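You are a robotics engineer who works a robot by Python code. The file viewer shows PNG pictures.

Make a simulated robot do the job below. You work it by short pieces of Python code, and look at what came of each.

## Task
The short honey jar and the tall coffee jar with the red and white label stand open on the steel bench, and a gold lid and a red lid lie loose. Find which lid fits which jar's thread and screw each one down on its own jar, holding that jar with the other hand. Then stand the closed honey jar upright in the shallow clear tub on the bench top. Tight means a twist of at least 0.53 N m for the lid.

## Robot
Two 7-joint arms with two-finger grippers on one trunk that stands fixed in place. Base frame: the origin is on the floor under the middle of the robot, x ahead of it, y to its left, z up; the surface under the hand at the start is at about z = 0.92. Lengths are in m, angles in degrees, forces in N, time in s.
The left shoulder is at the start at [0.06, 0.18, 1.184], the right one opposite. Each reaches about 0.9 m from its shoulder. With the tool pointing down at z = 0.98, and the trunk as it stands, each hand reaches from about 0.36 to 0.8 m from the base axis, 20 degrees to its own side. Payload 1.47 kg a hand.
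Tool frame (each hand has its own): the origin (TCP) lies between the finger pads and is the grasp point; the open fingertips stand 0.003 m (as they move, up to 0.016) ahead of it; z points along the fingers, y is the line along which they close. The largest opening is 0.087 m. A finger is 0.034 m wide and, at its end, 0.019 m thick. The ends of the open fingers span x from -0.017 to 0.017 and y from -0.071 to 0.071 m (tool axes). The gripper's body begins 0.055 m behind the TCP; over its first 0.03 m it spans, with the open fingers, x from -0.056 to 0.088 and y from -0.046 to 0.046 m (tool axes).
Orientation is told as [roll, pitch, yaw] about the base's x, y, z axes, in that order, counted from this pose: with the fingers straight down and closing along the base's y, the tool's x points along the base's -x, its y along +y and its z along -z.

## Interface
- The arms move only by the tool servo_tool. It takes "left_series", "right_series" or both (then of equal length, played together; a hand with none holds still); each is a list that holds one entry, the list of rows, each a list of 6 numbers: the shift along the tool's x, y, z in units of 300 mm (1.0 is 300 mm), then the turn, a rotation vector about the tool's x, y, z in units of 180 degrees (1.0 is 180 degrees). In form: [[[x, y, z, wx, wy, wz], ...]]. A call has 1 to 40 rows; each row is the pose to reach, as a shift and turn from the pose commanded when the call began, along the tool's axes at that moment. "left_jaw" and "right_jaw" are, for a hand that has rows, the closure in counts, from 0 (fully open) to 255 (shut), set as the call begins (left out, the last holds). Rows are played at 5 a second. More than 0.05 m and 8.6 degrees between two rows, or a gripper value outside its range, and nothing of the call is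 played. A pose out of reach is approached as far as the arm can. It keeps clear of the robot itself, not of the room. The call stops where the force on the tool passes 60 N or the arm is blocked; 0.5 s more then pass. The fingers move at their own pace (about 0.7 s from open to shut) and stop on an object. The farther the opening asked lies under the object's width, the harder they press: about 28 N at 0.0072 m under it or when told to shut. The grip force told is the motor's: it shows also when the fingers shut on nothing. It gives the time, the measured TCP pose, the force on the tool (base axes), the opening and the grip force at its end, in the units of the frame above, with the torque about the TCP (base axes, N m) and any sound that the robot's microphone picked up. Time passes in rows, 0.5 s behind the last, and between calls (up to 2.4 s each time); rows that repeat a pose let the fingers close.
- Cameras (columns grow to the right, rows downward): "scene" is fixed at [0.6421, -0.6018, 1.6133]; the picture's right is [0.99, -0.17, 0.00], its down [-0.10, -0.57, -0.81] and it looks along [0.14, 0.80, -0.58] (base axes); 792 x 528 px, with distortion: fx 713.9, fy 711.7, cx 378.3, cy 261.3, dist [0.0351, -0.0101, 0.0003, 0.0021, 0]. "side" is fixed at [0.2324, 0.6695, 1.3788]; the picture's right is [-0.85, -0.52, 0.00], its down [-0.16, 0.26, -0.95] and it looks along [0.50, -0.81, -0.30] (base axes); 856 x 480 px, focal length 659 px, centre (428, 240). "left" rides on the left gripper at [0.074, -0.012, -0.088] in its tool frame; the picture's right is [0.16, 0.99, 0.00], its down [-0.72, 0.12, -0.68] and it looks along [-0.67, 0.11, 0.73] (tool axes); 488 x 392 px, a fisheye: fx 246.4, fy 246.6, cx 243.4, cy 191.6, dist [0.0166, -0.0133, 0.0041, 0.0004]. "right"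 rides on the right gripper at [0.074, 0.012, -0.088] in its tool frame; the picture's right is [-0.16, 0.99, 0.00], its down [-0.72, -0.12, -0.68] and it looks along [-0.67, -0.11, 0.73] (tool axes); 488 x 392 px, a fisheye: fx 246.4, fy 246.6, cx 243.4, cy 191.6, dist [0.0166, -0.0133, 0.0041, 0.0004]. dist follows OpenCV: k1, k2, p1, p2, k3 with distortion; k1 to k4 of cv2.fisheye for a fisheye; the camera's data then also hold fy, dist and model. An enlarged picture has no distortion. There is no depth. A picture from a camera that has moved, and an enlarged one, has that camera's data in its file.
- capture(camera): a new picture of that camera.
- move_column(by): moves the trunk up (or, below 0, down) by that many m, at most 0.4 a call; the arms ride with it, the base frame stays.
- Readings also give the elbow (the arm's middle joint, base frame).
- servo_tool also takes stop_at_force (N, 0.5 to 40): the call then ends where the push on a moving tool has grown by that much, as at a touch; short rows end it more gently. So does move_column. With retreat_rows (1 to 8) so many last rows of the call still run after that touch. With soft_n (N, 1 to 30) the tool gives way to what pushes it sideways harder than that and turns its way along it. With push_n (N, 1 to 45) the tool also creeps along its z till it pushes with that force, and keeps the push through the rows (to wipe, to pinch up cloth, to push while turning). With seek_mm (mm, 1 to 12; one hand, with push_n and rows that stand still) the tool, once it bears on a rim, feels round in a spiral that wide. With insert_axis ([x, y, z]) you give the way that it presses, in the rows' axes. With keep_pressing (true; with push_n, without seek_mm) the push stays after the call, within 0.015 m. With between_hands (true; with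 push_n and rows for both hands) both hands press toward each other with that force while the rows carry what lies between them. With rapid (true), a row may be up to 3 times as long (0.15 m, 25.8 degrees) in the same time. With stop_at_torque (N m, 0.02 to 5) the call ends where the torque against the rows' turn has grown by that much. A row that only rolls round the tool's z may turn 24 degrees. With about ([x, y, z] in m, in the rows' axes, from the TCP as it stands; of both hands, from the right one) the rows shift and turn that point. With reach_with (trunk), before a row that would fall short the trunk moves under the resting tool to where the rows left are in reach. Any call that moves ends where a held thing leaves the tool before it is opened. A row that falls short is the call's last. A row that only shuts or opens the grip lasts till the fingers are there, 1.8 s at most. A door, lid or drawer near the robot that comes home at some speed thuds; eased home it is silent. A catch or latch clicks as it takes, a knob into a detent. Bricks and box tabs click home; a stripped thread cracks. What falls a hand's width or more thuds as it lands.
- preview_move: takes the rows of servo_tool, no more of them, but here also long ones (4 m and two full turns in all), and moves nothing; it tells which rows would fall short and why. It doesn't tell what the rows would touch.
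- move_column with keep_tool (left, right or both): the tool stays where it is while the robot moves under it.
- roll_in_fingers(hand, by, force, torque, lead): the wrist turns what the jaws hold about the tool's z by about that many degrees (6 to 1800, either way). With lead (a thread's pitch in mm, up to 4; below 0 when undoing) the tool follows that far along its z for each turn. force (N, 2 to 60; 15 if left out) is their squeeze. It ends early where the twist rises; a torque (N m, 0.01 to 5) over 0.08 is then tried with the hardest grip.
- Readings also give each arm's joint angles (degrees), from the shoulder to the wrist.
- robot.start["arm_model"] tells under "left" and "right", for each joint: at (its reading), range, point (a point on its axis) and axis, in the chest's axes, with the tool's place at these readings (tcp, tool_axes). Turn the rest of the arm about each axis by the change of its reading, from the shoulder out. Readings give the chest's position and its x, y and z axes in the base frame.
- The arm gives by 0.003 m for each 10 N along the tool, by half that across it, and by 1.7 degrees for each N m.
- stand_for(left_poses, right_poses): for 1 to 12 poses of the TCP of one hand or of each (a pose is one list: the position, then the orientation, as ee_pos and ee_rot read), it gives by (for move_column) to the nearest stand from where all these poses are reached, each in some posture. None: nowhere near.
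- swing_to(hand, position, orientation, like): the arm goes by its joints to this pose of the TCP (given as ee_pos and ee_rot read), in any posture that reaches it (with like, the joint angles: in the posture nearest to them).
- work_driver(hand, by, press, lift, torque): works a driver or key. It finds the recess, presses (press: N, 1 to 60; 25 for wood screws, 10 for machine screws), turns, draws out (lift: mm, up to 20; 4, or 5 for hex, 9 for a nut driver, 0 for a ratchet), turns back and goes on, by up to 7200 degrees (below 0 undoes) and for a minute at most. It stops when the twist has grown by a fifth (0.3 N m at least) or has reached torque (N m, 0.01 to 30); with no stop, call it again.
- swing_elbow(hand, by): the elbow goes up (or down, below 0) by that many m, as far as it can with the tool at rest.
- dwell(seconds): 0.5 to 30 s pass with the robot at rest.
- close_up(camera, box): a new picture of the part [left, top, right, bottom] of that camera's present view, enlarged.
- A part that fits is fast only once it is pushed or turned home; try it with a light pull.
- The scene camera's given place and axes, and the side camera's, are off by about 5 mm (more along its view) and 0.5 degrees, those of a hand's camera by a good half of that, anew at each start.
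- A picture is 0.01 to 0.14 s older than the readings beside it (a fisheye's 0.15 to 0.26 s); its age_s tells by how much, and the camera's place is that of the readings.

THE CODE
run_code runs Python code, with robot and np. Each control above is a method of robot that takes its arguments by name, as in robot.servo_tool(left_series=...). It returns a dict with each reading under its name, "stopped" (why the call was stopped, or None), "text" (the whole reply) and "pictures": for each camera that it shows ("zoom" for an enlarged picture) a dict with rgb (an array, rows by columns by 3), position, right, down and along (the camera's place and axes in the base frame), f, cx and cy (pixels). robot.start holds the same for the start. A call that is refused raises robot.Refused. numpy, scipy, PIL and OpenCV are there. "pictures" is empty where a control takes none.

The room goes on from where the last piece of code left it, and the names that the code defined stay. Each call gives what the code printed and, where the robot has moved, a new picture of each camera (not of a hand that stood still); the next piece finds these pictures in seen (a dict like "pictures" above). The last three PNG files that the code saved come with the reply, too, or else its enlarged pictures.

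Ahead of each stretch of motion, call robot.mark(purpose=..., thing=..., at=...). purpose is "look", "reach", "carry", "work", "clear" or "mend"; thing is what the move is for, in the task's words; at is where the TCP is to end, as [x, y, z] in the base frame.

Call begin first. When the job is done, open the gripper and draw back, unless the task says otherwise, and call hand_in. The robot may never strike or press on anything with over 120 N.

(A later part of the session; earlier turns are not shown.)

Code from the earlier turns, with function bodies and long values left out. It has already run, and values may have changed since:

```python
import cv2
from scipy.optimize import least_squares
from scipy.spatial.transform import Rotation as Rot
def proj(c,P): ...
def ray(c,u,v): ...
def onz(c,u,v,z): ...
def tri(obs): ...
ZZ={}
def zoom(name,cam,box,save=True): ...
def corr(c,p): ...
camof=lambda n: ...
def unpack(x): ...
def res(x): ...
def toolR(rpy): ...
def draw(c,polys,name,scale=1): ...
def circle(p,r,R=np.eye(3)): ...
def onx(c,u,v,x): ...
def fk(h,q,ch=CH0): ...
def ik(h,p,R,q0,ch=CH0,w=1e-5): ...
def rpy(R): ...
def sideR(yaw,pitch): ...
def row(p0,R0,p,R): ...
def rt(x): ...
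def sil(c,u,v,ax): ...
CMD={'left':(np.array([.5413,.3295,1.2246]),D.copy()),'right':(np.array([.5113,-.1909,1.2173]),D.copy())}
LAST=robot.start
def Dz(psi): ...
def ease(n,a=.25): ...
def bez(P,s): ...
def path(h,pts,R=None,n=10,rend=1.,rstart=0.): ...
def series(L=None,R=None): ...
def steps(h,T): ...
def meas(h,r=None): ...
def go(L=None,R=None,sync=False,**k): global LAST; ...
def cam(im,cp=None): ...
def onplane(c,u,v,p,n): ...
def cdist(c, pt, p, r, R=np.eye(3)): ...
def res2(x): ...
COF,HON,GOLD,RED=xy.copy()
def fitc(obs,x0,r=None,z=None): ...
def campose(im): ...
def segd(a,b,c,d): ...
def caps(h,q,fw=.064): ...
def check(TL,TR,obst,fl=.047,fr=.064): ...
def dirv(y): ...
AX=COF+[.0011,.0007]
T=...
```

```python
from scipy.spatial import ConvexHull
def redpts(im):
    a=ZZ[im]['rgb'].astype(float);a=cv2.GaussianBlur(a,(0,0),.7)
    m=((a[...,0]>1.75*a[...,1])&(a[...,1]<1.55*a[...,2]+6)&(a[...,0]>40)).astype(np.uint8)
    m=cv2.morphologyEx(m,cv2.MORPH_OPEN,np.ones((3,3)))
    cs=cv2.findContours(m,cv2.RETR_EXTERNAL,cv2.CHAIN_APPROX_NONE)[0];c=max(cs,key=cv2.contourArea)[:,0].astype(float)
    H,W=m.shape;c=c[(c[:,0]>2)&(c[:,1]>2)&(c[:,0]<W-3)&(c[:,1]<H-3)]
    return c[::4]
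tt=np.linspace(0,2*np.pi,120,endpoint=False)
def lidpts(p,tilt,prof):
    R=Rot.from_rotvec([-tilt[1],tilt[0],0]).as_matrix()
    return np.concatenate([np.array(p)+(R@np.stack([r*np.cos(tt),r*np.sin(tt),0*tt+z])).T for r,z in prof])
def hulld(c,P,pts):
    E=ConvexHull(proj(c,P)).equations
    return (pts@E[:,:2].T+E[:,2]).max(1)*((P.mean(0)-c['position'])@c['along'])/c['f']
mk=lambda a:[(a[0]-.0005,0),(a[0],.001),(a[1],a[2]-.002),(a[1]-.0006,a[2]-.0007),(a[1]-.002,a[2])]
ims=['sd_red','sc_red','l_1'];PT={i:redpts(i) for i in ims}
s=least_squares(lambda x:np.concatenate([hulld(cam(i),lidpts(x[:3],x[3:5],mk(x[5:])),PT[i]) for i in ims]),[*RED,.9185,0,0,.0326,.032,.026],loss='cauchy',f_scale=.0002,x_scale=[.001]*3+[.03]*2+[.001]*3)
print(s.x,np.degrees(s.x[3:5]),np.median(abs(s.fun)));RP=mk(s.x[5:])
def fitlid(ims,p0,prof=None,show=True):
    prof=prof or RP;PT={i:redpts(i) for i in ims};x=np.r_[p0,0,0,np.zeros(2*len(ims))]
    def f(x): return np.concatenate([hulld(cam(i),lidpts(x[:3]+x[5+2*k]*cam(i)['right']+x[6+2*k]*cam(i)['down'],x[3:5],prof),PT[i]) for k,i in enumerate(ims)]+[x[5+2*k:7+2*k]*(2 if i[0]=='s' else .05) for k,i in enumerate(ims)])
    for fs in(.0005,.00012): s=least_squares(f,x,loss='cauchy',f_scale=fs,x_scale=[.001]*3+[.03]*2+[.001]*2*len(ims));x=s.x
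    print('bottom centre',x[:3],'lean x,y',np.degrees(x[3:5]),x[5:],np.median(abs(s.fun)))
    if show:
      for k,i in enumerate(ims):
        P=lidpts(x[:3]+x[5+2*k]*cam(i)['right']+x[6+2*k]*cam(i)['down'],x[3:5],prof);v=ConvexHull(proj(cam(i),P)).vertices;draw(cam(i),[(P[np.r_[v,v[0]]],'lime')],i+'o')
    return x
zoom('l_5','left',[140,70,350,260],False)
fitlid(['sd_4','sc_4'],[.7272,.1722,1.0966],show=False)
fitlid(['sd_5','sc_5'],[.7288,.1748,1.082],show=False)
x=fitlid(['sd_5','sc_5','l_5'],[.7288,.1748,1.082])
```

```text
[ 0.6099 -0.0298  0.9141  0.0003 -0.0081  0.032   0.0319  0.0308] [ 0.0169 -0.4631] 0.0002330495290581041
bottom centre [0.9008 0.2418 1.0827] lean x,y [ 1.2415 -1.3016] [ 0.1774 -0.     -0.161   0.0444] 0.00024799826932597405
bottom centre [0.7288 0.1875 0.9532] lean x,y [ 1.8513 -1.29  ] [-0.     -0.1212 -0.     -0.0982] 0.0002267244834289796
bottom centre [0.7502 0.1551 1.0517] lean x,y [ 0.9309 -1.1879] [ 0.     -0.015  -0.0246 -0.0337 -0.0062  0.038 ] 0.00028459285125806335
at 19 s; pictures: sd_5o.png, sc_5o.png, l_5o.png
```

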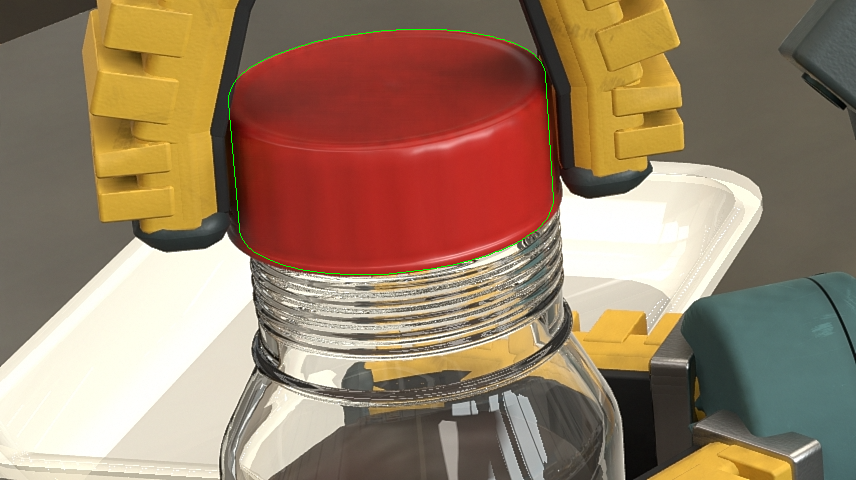

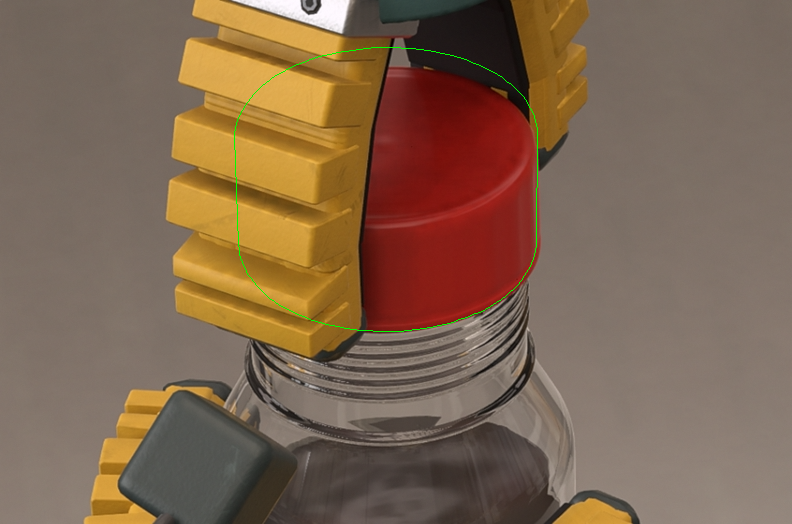

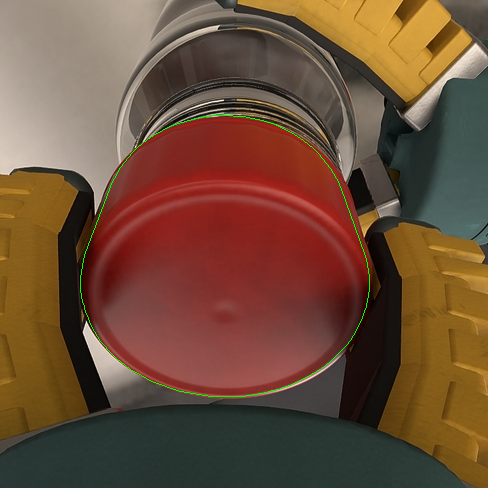

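```python
from scipy.ndimage import map_coordinates
def edges(im,P,w=8,feat=None):
    c=cam(im);q=proj(c,P);H=q[ConvexHull(q).vertices];H=np.r_[H,H[:1]]
    L=np.r_[0,np.cumsum(np.linalg.norm(np.diff(H,axis=0),axis=1))];s=np.arange(0,L[-1],5)
    Q=np.stack([np.interp(s,L,H[:,j]) for j in(0,1)],1);t=np.roll(Q,-1,0)-np.roll(Q,1,0);t/=np.linalg.norm(t,axis=1)[:,None];n=np.stack([t[:,1],-t[:,0]],1)
    if ((Q-Q.mean(0))*n).sum()<0:n=-n
    a=cv2.GaussianBlur(c['rgb'].astype(float),(0,0),.7);F=np.clip((a[...,0]-a[...,1])/(a[...,0]+a[...,1]+20),0,.5)
    k=np.arange(-w,w+.01,.25);out=[]
    for p,d in zip(Q,n):
        X=p+k[:,None]*d
        if X.min()<0 or X[:,0].max()>a.shape[1]-1 or X[:,1].max()>a.shape[0]-1: continue
        v=map_coordinates(F,[X[:,1],X[:,0]],order=1);g=v[:-8]-v[8:];i=g.argmax()
        if g[i]>.08 and 0<i<len(g)-1: out.append(X[i+4]+.5)
    return np.array(out)
def fitlid(ims,x0,a0,free=False):
    x=np.r_[x0,a0]
    for w in(8,5,4):
        PT={i:edges(i,lidpts(x[:3],x[3:5],mk(x[5:])),w) for i in ims}
        f=lambda y:np.concatenate([hulld(cam(i),lidpts(y[:3],y[3:5],mk(y[5:] if free else a0)),PT[i]) for i in ims])
        n=8 if free else 5
        s=least_squares(f,x[:n],loss='cauchy',f_scale=.0002,x_scale=([.001]*3+[.03]*2+[.001]*3)[:n]);x[:n]=s.x
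    print(ims,'bottom',x[:3],'lean',np.degrees(x[3:5]),x[5:],np.median(abs(s.fun)))
    return x
a0=np.array([.0326,.0319,.0262])
x=fitlid(['sd_red','sc_red'],[*RED,.9185,0,0],a0,True)
x=fitlid(['sd_5','sc_5'],[.7288,.1748,1.082,.02,-.02],a0,True);A_RED=x[5:]
fitlid(['sd_4','sc_4'],[.7272,.1722,1.0966,.02,-.02],a0,True)
for i in('sd_5','sc_5','l_5'): fitlid([i],x[:5],A_RED)
for i in('sd_5','sc_5'):
    P=lidpts(x[:3],x[3:5],mk(x[5:]));v=ConvexHull(proj(cam(i),P)).vertices;draw(cam(i),[(P[np.r_[v,v[0]]],'lime')],i+'o')
```

```text
['sd_red', 'sc_red'] bottom [ 0.6099 -0.0298  0.9183] lean [0.0793 0.1833] [0.0327 0.032  0.0264] 4.216459031896215e-05
['sd_5', 'sc_5'] bottom [0.7292 0.1744 1.0814] lean [0.1191 0.4846] [0.0324 0.0316 0.0269] 7.472635217064206e-05
['sd_4', 'sc_4'] bottom [0.7276 0.1717 1.0961] lean [0.0612 0.543 ] [0.0323 0.0318 0.0268] 7.08222549914555e-05
['sd_5'] bottom [0.7268 0.177  1.0827] lean [0.3675 0.1852] [0.0324 0.0316 0.0269] 4.667615647540204e-05
['sc_5'] bottom [0.7287 0.1712 1.0835] lean [0.1271 0.8873] [0.0324 0.0316 0.0269] 6.929407746485187e-05
['l_5'] bottom [0.7308 0.173  1.0841] lean [0.5537 0.9488] [0.0324 0.0316 0.0269] 0.00010152817415692318
at 19 s; pictures: sd_5o.png, sc_5o.png
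```

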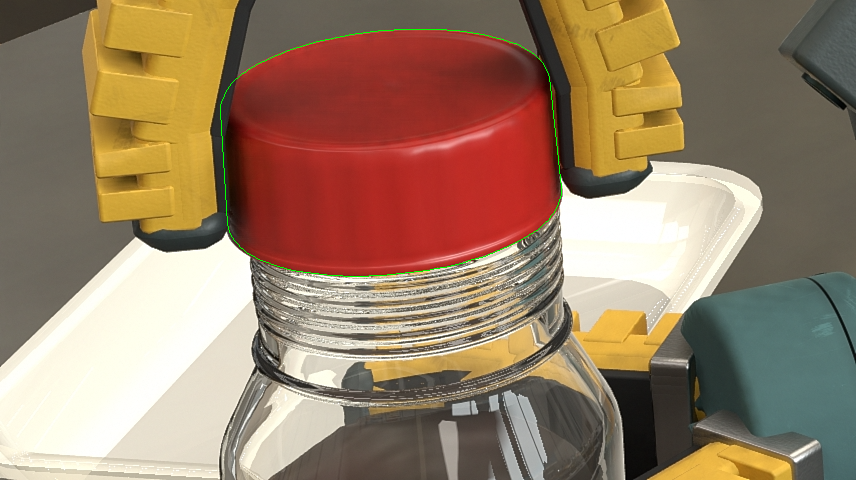

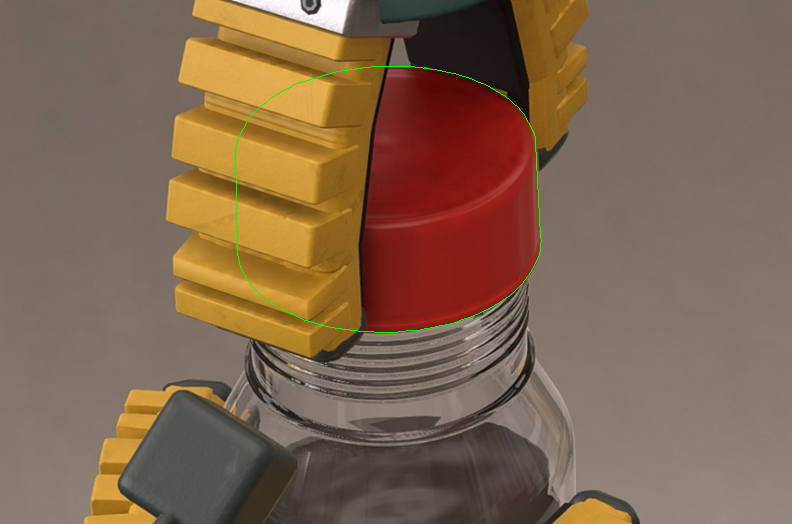

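```python
CMD['left']=(np.array([*AX,1.0978]),Dz(140))
AX=AX+[-.0007,-.0018]
robot.mark(purpose='carry',thing='red lid onto the coffee jar',at=[*AX,1.078])
T=[(np.array([*AX,z]),Dz(140)) for z in [1.098,1.097,1.095,1.093,1.091,1.088,1.086,1.084,1.082,1.080,1.078,1.076,1.074,1.072]]
r=go(T,stop_at_force=5)
zoom('sd_6','side',[205,270,355,355]);zoom('sc_6','scene',[285,205,405,290]);
p=meas('left')[0];fitlid(['sd_6','sc_6'],[*(p+[-.0015,.0018,-.0166]),0,0],A_RED)
```

```text
cmd left [0.7291 0.1702 1.0789] [ -0.4   0.1 139.8]
time: 22.1
left_ee_pos: [0.7291, 0.1702, 1.0789]
left_ee_rot: [-0.4, 0.1, 139.8]
left_wrist_force: [-1.1, 0.0, 0.1]
left_moment: [-0.01, -0.03, -0.02]
left_opening: 0.0645
left_grip_force: 24.9
left_joint angles: [-11.5, 62.8, -22.3, 45.8, -0.6, 73.2, 141.0]
left_elbow: [0.3934, 0.1775, 1.3278]
right_ee_pos: [0.7274, 0.1697, 1.0125]
right_ee_rot: [-12.5, 89.1, -137.6]
right_wrist_force: [-0.2, -0.9, -0.1]
right_moment: [0.05, -0.06, 0.01]
right_opening: 0.0754
right_grip_force: 25.1
right_joint angles: [8.7, 84.7, 36.9, 70.9, 107.2, 29.6, -2.3]
right_elbow: [0.4269, -0.212, 1.1761]
left joints allow a turn about the tool's z of: [330.0, -40.0]
trunk travel left (down, up): [-0.184, 0.046]
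chest position: [0.0296, -0.0006, 1.1844]
chest axes: [[1.0, 0.0, 0.0], [0.0, 1.0, 0.0001], [0.0, -0.0001, 1.0]]
stopped in row 13 (left hand): the force on the tool changed by as much as was asked; the commanded pose now lies on the row's line, as far along as the tool got
['sd_6', 'sc_6'] bottom [0.7284 0.1725 1.0621] lean [ 0.1655 -0.0448] [0.0324 0.0316 0.0269] 7.138437348437775e-05
at 22 s; pictures: scene, left, side, sd_6.png, sc_6.png
```

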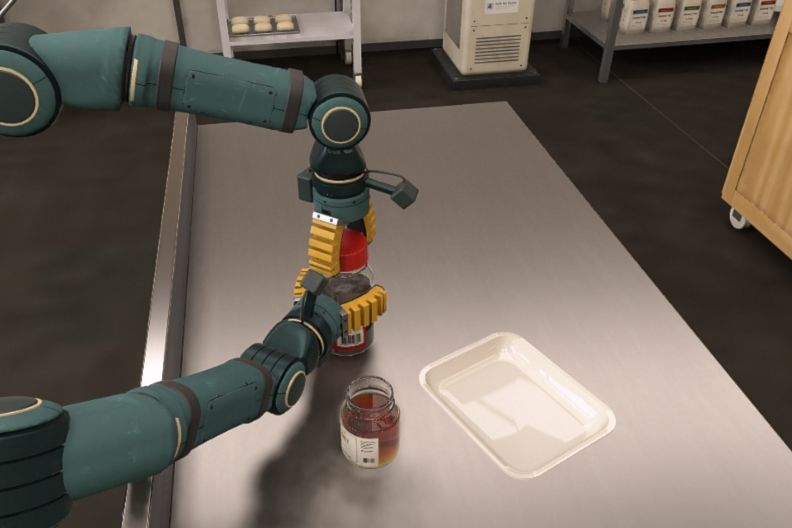

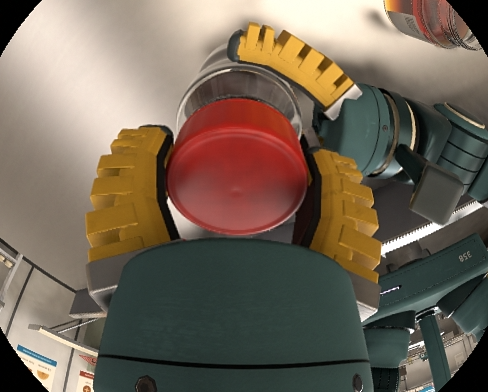

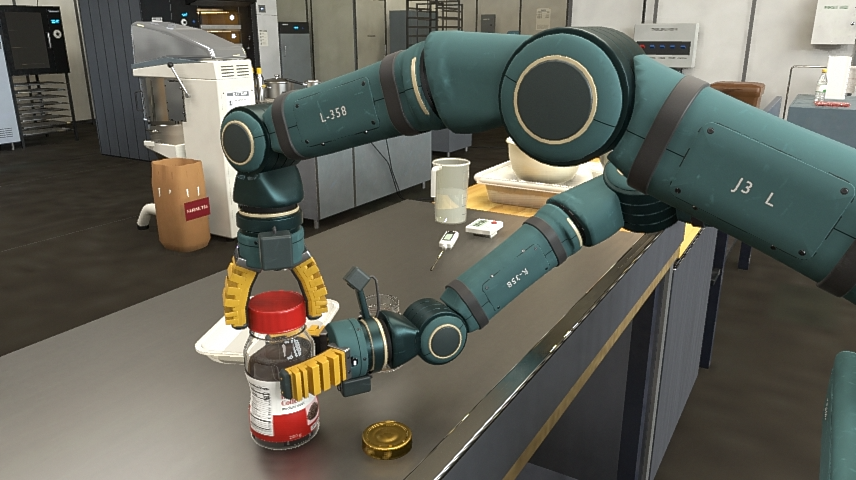

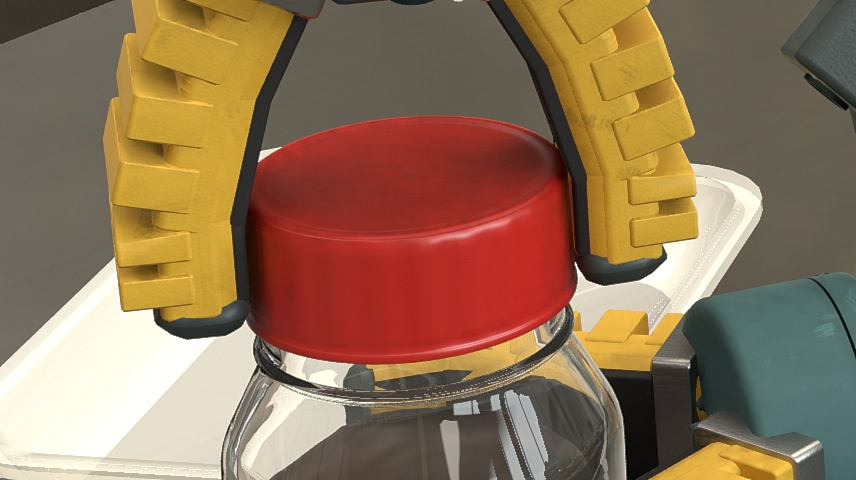

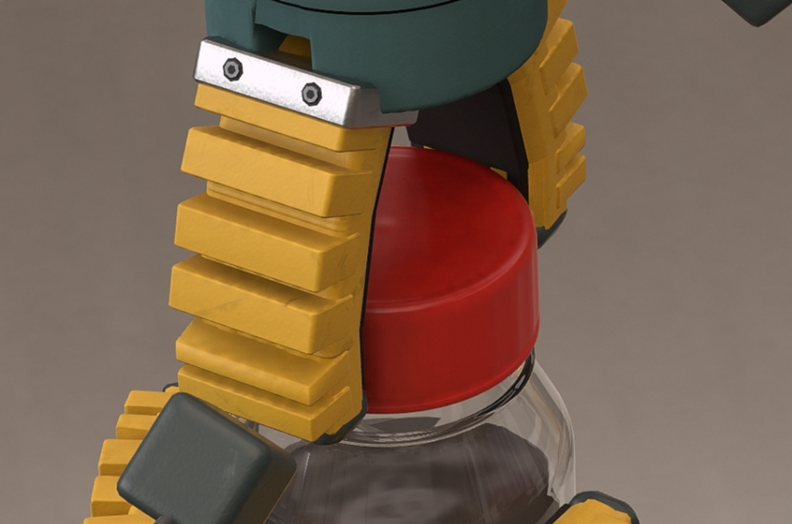

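```python
zoom('sd_6r','side',[210,200,335,280]);zoom('sc_6r','scene',[288,170,393,240]);
```

```text
at 22 s; pictures: sd_6r.png, sc_6r.png
```

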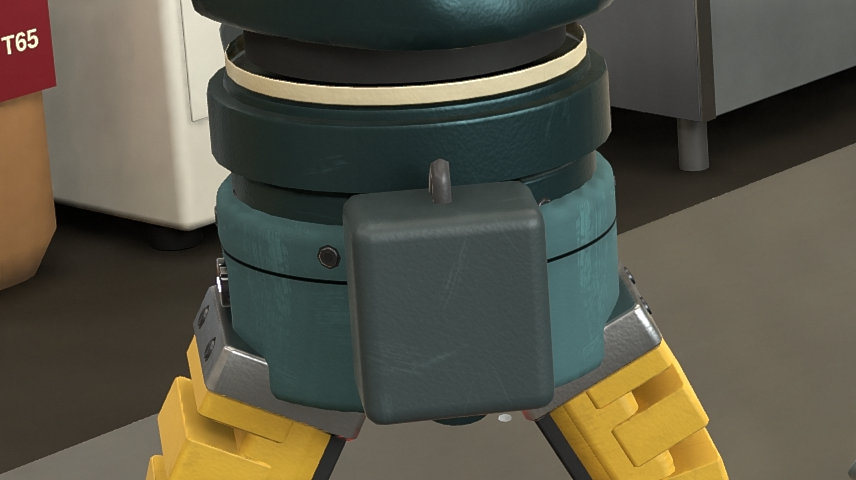

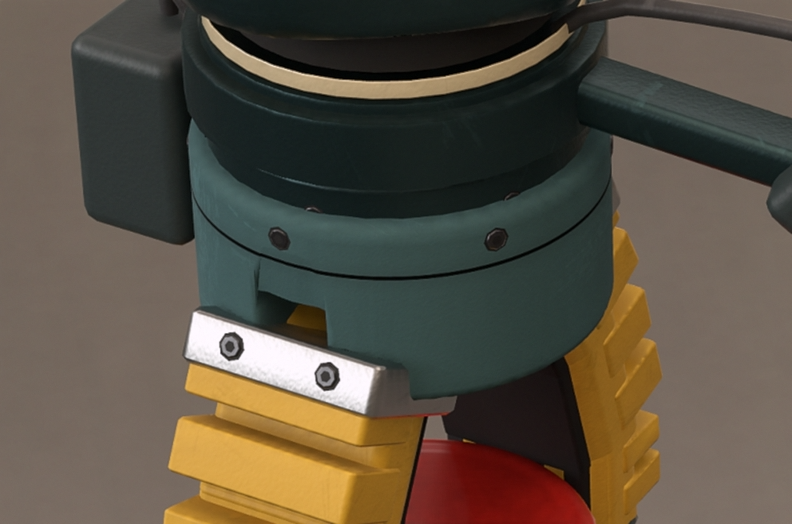

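```python
x,e=fitc({'sd_6r':[(220,246),(260,270),(340,283),(550,260),(595,241),(615,220)],'sc_6r':[(195,198),(235,244),(310,272),(390,279),(480,268),(560,236),(607,183)]},[*COF,1.165,.0369]);print(x,e)
R=meas('left')[1];tcp=x[:3]+R[:,2]*.0862;print(tcp,R.T@(np.array([.7284,.1725,1.076])-tcp))
```

```text
[0.7281 0.1719 1.1628 0.0351] 0.00041210933981456263
[0.7286 0.1722 1.0766] [-0.0003 -0.0001  0.0006]
at 22 s; pictures: none, as the robot has not moved
```

```python
CMD['left']=(np.array([*AX,1.0787]),Dz(140))
def brief(r):
    print({k:v for k,v in r.items() if any(s in k for s in('ee_','force','moment','opening','stopped','allow','time'))})
def twist(angs,**k):
    global LAST
    r=robot.servo_tool(left_series=[[[0,0,0,0,0,float(a)/180] for a in angs]],**k);LAST=r;print(r['text']);return r
angs=np.cumsum([5,10]+[15]*13+[12,10,8,8]+[6]*9)
print(angs[-1],robot.preview_move(left_series=[[[0,0,0,0,0,float(a)/180] for a in angs]])['text'])
robot.mark(purpose='work',thing='screw the red lid down on the coffee jar',at=[*AX,1.074])
r=twist(angs,push_n=5,stop_at_torque=.45)
zoom('sd_7','side',[180,270,400,400]);zoom('sc_7','scene',[285,205,405,290]);
```

```text
302 every row is in reach
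time: 26.9
left_ee_pos: [0.7292, 0.1712, 1.0758]
left_ee_rot: [-0.3, -0.2, -115.2]
left_wrist_force: [-0.2, 2.1, 1.2]
left_moment: [0.02, 0.09, -0.43]
left_opening: 0.0645
left_grip_force: 25.1
left_joint angles: [3.1, 63.0, 17.1, 44.8, -36.1, 78.5, -100.9]
left_elbow: [0.4013, 0.2296, 1.3091]
right_ee_pos: [0.7291, 0.1696, 1.0136]
right_ee_rot: [-12.3, 89.1, -137.4]
right_wrist_force: [0.2, -2.9, 0.0]
right_moment: [-0.05, -0.01, 0.45]
right_opening: 0.0748
right_grip_force: 22.9
right_joint angles: [9.0, 84.6, 37.0, 71.2, 107.5, 29.6, -2.8]
right_elbow: [0.4245, -0.2133, 1.176]
left joints allow a turn about the tool's z of: [80.0, -290.0]
trunk travel left (down, up): [-0.184, 0.046]
chest position: [0.0296, -0.0005, 1.1843]
chest axes: [[1.0, 0.0, 0.0], [0.0, 1.0, 0.0], [0.0, 0.0, 1.0]]
stopped in row 22 (left hand): the torque grew by the amount asked; the commanded pose is now the measured one
at 27 s; pictures: scene, left, side, sd_7.png, sc_7.png
```

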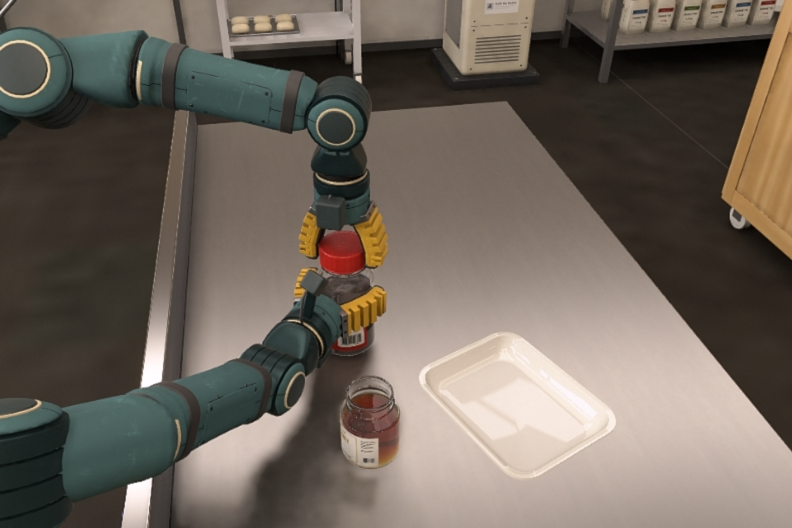

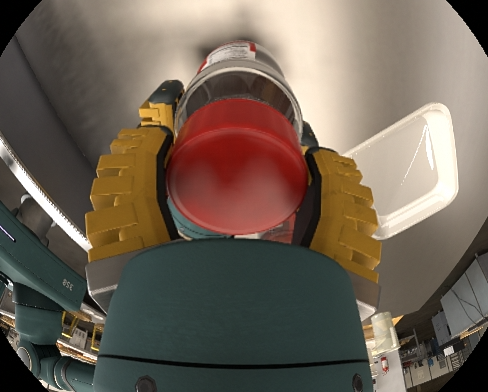

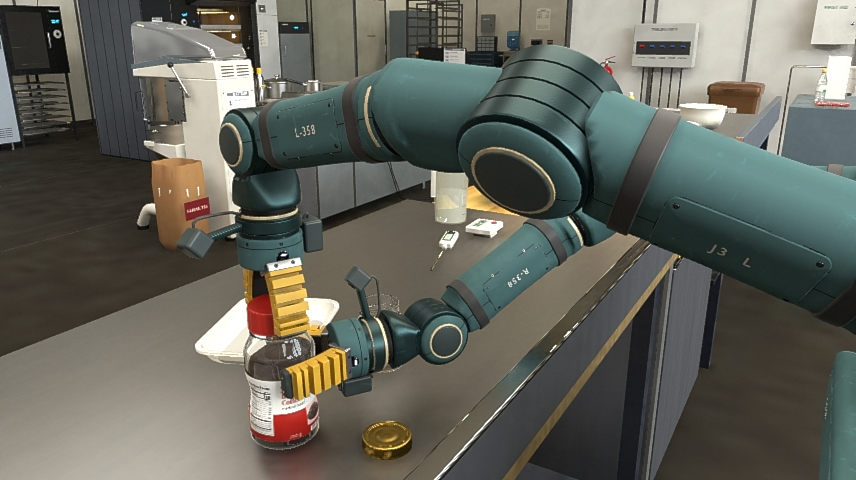

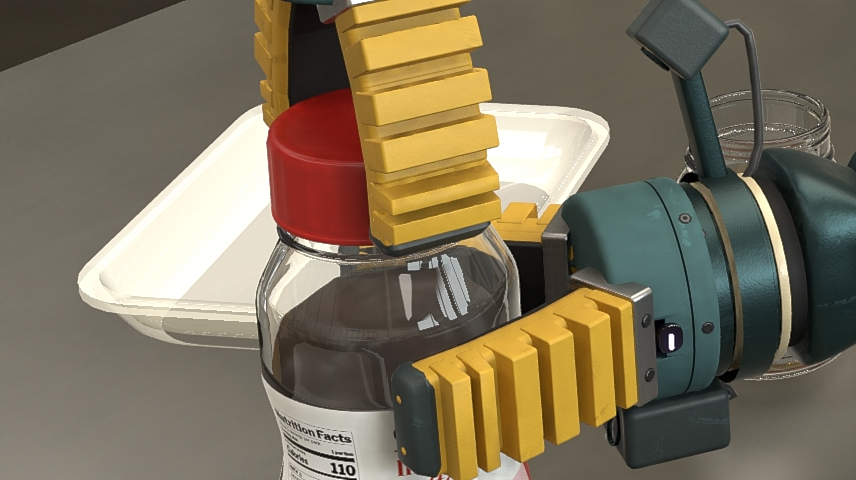

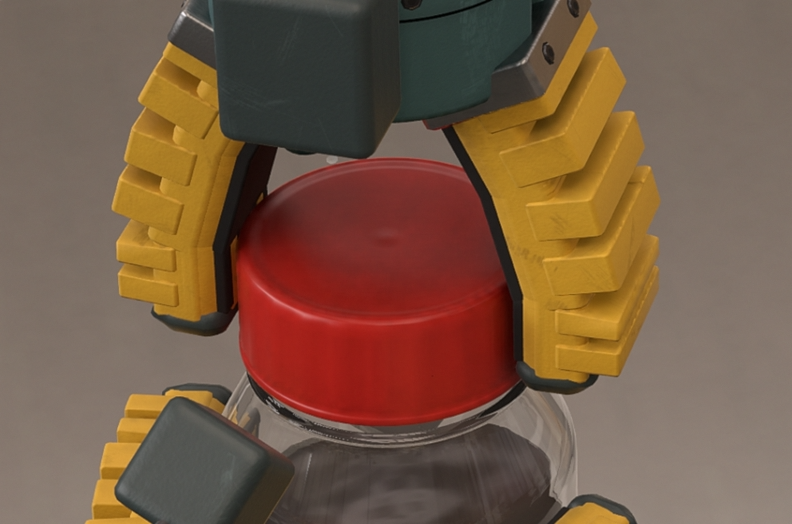

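```python
fitlid(['sd_7','sc_7'],[.7284,.1725,1.059,0,0],A_RED)
zoom('sd_7all','side',[140,288,440,456]);zoom('sc_7all','scene',[225,220,435,500]);
```

```text
['sd_7', 'sc_7'] bottom [0.7284 0.1718 1.0594] lean [-0.5411 -0.1299] [0.0324 0.0316 0.0269] 8.587974087172705e-05
at 27 s; pictures: sd_7all.png, sc_7all.png
```

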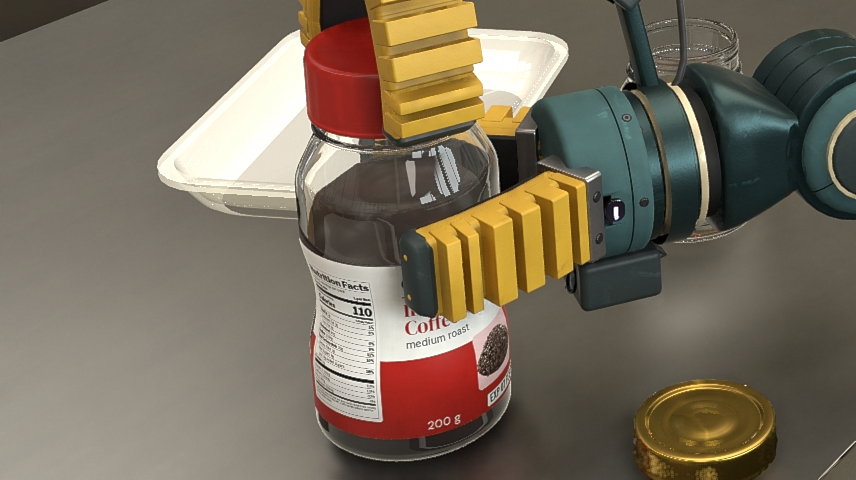

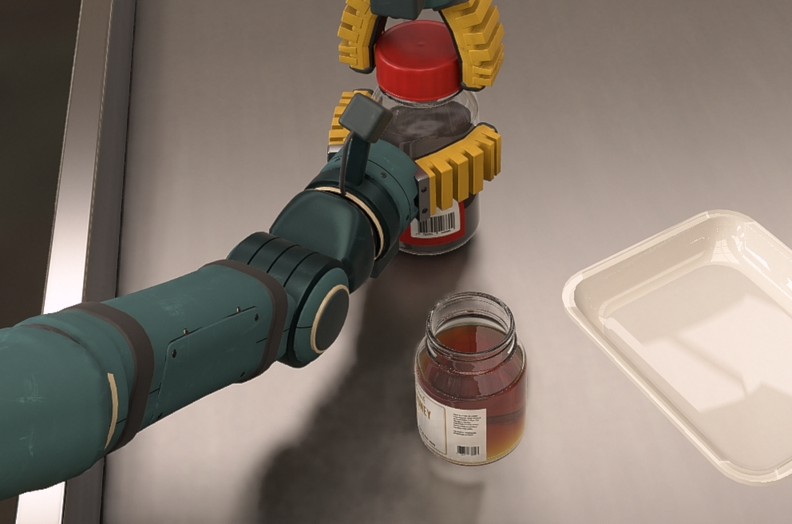

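```python
def tw(angs,**k):
    global LAST
    r=robot.servo_tool(left_series=[[[0,0,0,0,0,float(a)/180] for a in angs]],**k);LAST=r
    print(r['time'],r['left_ee_pos'],r['left_ee_rot'],'F',r['left_wrist_force'],'M',r['left_moment'],r['right_moment'],r['left_opening'],r['right_opening'],r['stopped'],[l for l in r['text'].split('\n') if 'sound' in l or 'heard' in l]);return r
robot.mark(purpose='work',thing='tighten the red lid on the coffee jar',at=[*AX,1.075])
r=tw([1.5,3,4.5,6,7],stop_at_torque=1.5)
```

```text
28.0 [0.7303, 0.1725, 1.0757] [-0.3, 0.0, -119.8] F [3.9, 0.7, -0.1] M [0.05, 0.04, 0.68] [-0.03, -0.06, -0.62] 0.0645 0.0734 None []
at 28 s; pictures: scene, right, left, side
```

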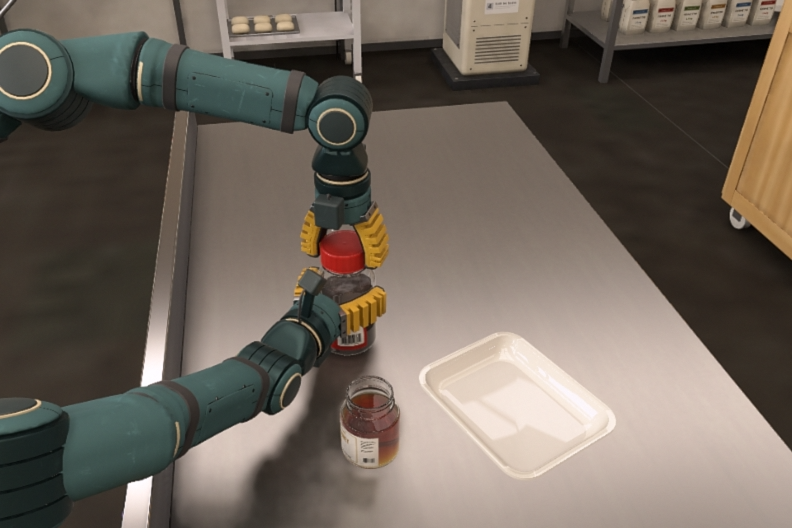

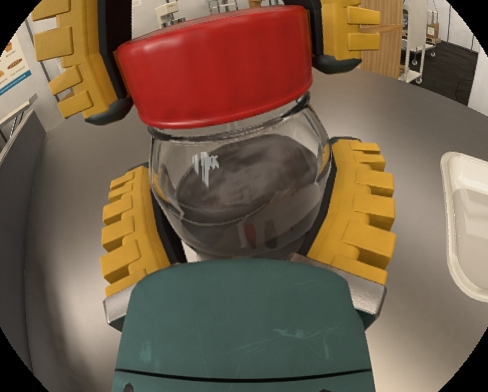

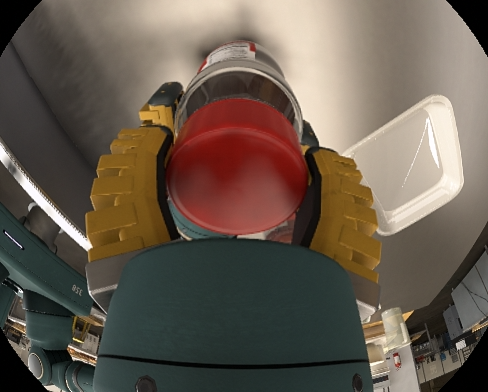

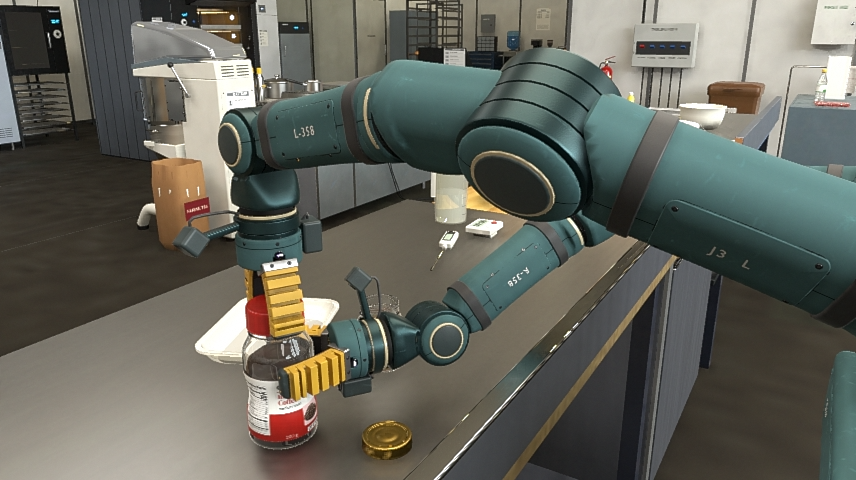

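```python
A=zoom('l_8a','left',[170,25,310,125])
r=tw([1,2],stop_at_torque=.5)
B=zoom('l_8b','left',[170,25,310,125])
zoom('sd_8all','side',[140,288,440,456]);
print(r['text'])
```

```text
29.0 [0.7304, 0.1723, 1.0758] [-0.1, 0.3, -121.8] F [5.9, 1.4, -0.1] M [0.07, -0.03, 0.68] [-0.02, -0.12, -0.69] 0.0645 0.0734 None []
time: 29.0
left_ee_pos: [0.7304, 0.1723, 1.0758]
left_ee_rot: [-0.1, 0.3, -121.8]
left_wrist_force: [5.9, 1.4, -0.1]
left_moment: [0.07, -0.03, 0.68]
left_opening: 0.0645
left_grip_force: 24.7
left_joint angles: [3.3, 63.1, 17.9, 44.6, -37.0, 78.4, -107.3]
left_elbow: [0.3991, 0.2324, 1.3066]
right_ee_pos: [0.7286, 0.1686, 1.0126]
right_ee_rot: [8.6, 89.4, -118.5]
right_wrist_force: [-7.3, -2.8, 2.2]
right_moment: [-0.02, -0.12, -0.69]
right_opening: 0.0734
right_grip_force: 25.8
right_joint angles: [9.0, 84.6, 37.3, 72.2, 112.9, 30.0, -8.4]
right_elbow: [0.4257, -0.2139, 1.1792]
left joints allow a turn about the tool's z of: [70.0, -300.0]
trunk travel left (down, up): [-0.184, 0.046]
chest position: [0.0295, -0.0006, 1.1844]
chest axes: [[1.0, 0.0, 0.0001], [0.0, 1.0, 0.0001], [-0.0001, -0.0001, 1.0]]
at 29 s; pictures: scene, right, side, l_8a.png, l_8b.png, sd_8all.png
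```

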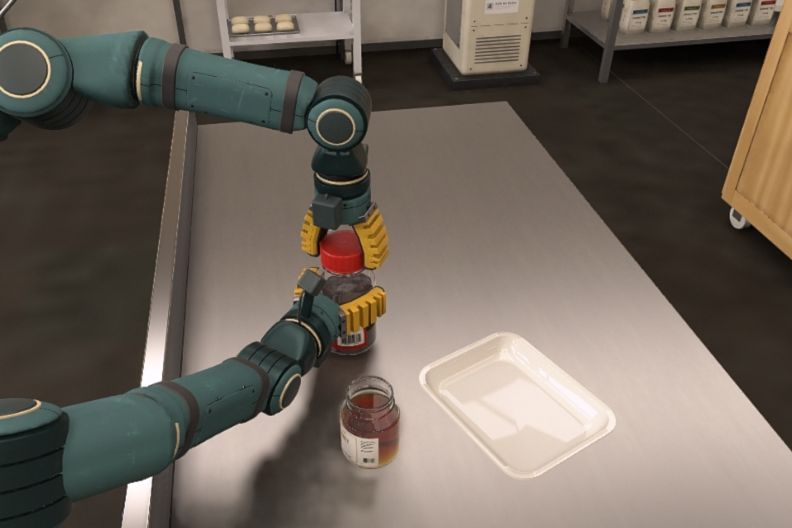

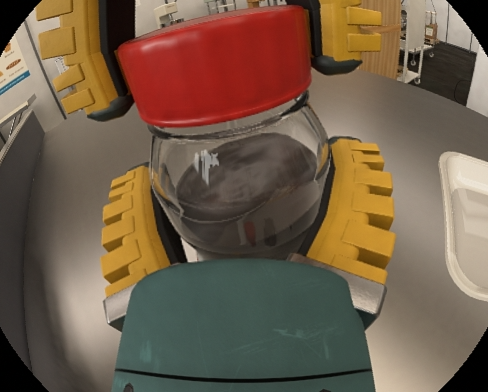

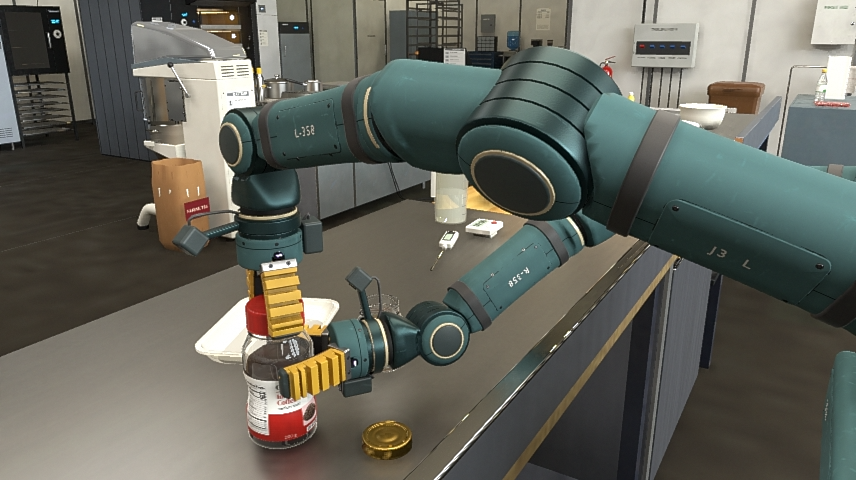

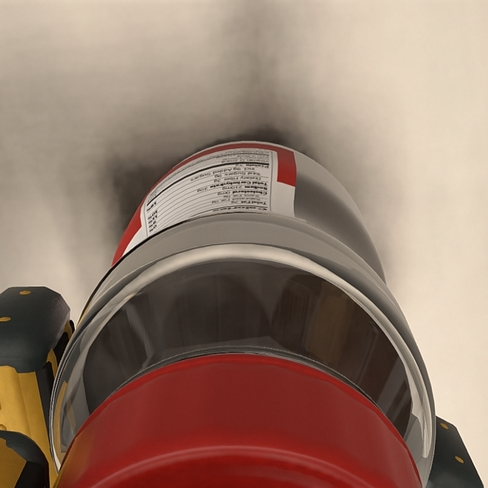

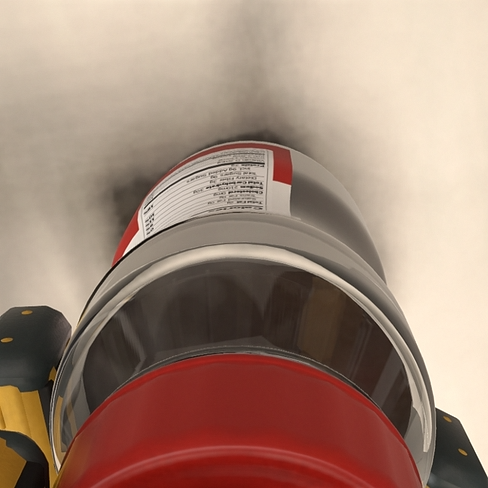

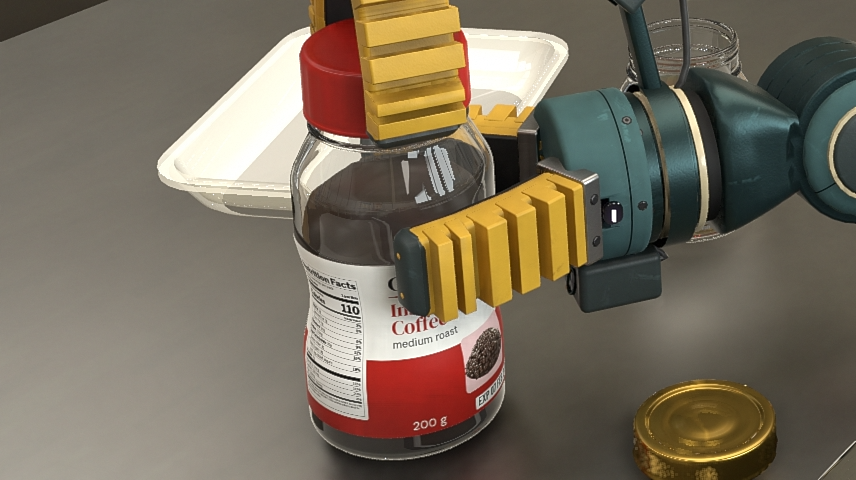

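```python
r=tw([1.3,2.7,4],stop_at_torque=.5)
B=zoom('l_8c','left',[170,25,310,125])
print(r['text'])
```

```text
30.2 [0.731, 0.1728, 1.0759] [0.0, 0.0, -125.6] F [7.6, 1.1, -0.5] M [0.13, -0.07, 0.83] [-0.08, -0.26, -0.79] 0.0645 0.0723 None []
time: 30.2
left_ee_pos: [0.731, 0.1728, 1.0759]
left_ee_rot: [0.0, 0.0, -125.6]
left_wrist_force: [7.6, 1.1, -0.5]
left_moment: [0.13, -0.07, 0.83]
left_opening: 0.0645
left_grip_force: 24.5
left_joint angles: [3.7, 63.1, 18.5, 44.6, -37.3, 78.4, -111.1]
left_elbow: [0.3979, 0.2341, 1.3067]
right_ee_pos: [0.7283, 0.1689, 1.0127]
right_ee_rot: [18.2, 89.2, -108.9]
right_wrist_force: [-8.6, -2.1, 1.4]
right_moment: [-0.08, -0.26, -0.79]
right_opening: 0.0723
right_grip_force: 24.2
right_joint angles: [9.0, 84.6, 37.3, 72.1, 112.8, 29.9, -8.5]
right_elbow: [0.4257, -0.2139, 1.1792]
left joints allow a turn about the tool's z of: [60.0, -310.0]
trunk travel left (down, up): [-0.184, 0.046]
chest position: [0.0294, -0.0006, 1.1844]
chest axes: [[1.0, 0.0, 0.0002], [0.0, 1.0, 0.0001], [-0.0002, -0.0001, 1.0]]
at 30 s; pictures: scene, right, left, side, l_8c.png
```

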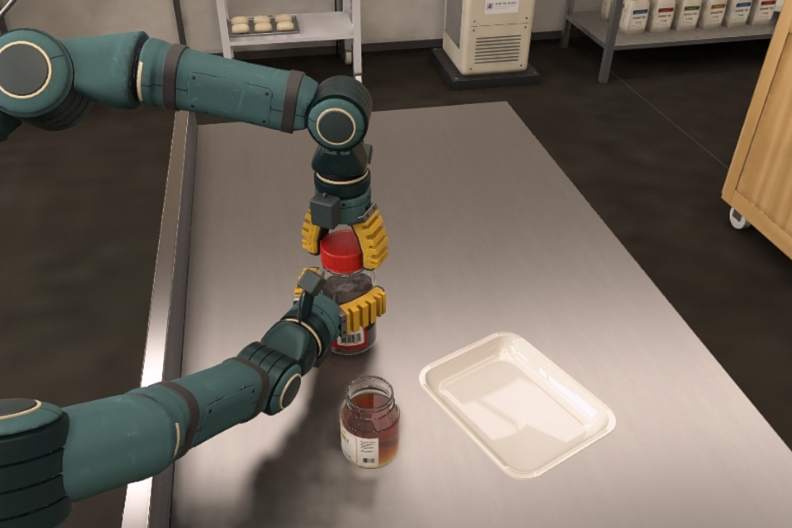

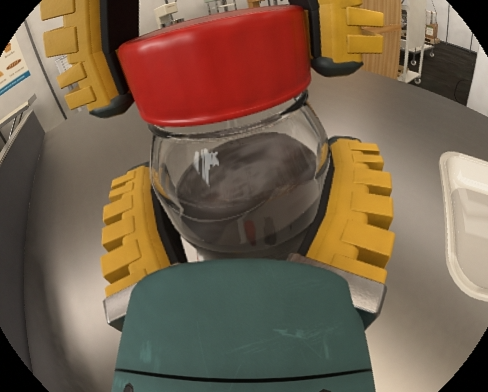

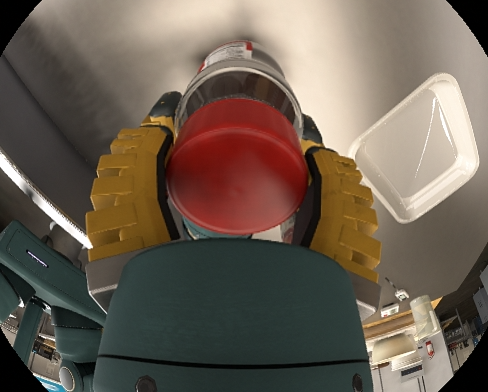

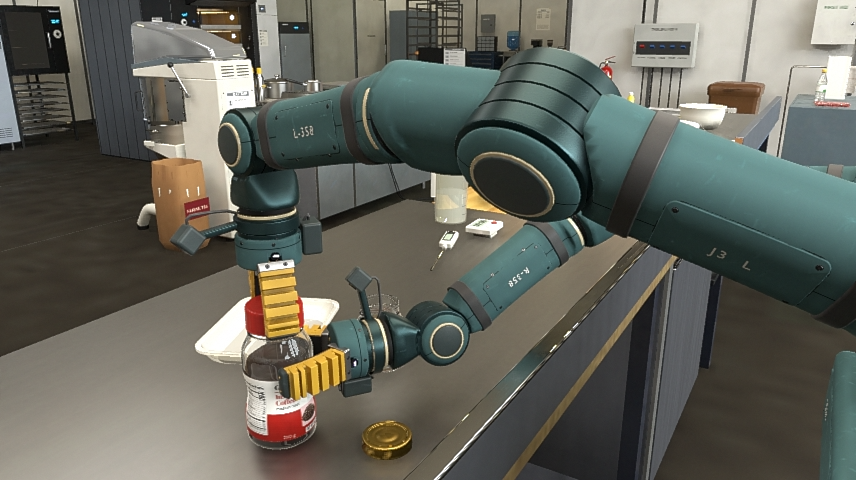

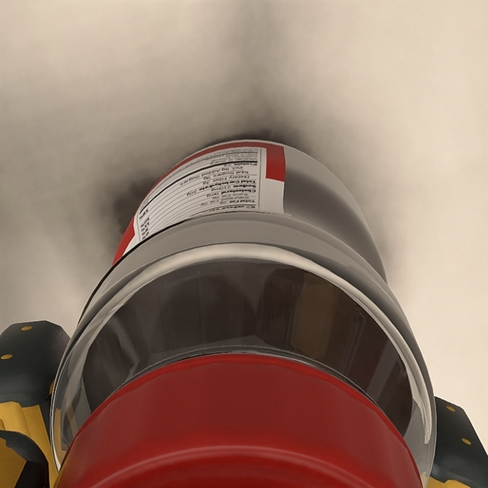

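```python
robot.mark(purpose='clear',thing='red lid',at=[*AX,1.13])
r=tw([0],left_jaw=45);print(r['text'])
CMD['left']=meas('left');print(fk('left',r['left_joint angles'],np.array([.03,0,1.1843]))[0],rpy(fk('left',r['left_joint angles'])[1]))
zoom('sd_9','side',[205,270,355,355],False);zoom('sc_9','scene',[285,205,405,290]);zoom('sd_9all','side',[140,288,440,456]);
xl=fitlid(['sd_9','sc_9'],[.731,.174,1.059,0,0],A_RED)
```

```text
32.2 [0.7319, 0.1737, 1.0766] [-0.3, 0.0, -124.2] F [-0.1, 0.3, 0.1] M [0.02, -0.02, 0.02] [-0.13, 0.11, -0.03] 0.0724 0.0723 None []
time: 32.2
left_ee_pos: [0.7319, 0.1737, 1.0766]
left_ee_rot: [-0.3, 0.0, -124.2]
left_wrist_force: [-0.1, 0.3, 0.1]
left_mean force: [0.74, 0.18, 0.21]
left_moment: [0.02, -0.02, 0.02]
left_opening: 0.0724
left_grip_force: 2.3
left_joint angles: [3.4, 63.6, 18.1, 43.5, -37.1, 79.2, -110.2]
left_elbow: [0.404, 0.2336, 1.3055]
right_ee_pos: [0.7286, 0.1701, 1.012]
right_ee_rot: [-13.3, 88.8, -139.3]
right_wrist_force: [-0.3, -0.1, 0.1]
right_mean force: [-0.59, -0.43, 0.19]
right_moment: [-0.13, 0.11, -0.03]
right_opening: 0.0723
right_grip_force: 24.1
right_joint angles: [8.8, 84.6, 37.1, 71.2, 109.2, 29.4, -4.2]
right_elbow: [0.4263, -0.213, 1.1771]
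left joints allow a turn about the tool's z of: [60.0, -300.0]
trunk travel left (down, up): [-0.184, 0.046]
chest position: [0.0296, -0.0005, 1.1844]
chest axes: [[1.0, 0.0, 0.0], [0.0, 1.0, 0.0], [0.0, 0.0, 1.0]]
[0.7319 0.1735 1.0754] [  -0.3901    0.0249 -124.2946]
['sd_9', 'sc_9'] bottom [0.7313 0.1751 1.0591] lean [-0.5416 -0.2226] [0.0324 0.0316 0.0269] 0.00010605305412870263
at 32 s; pictures: scene, right, left, side, sc_9.png, sd_9all.png
```

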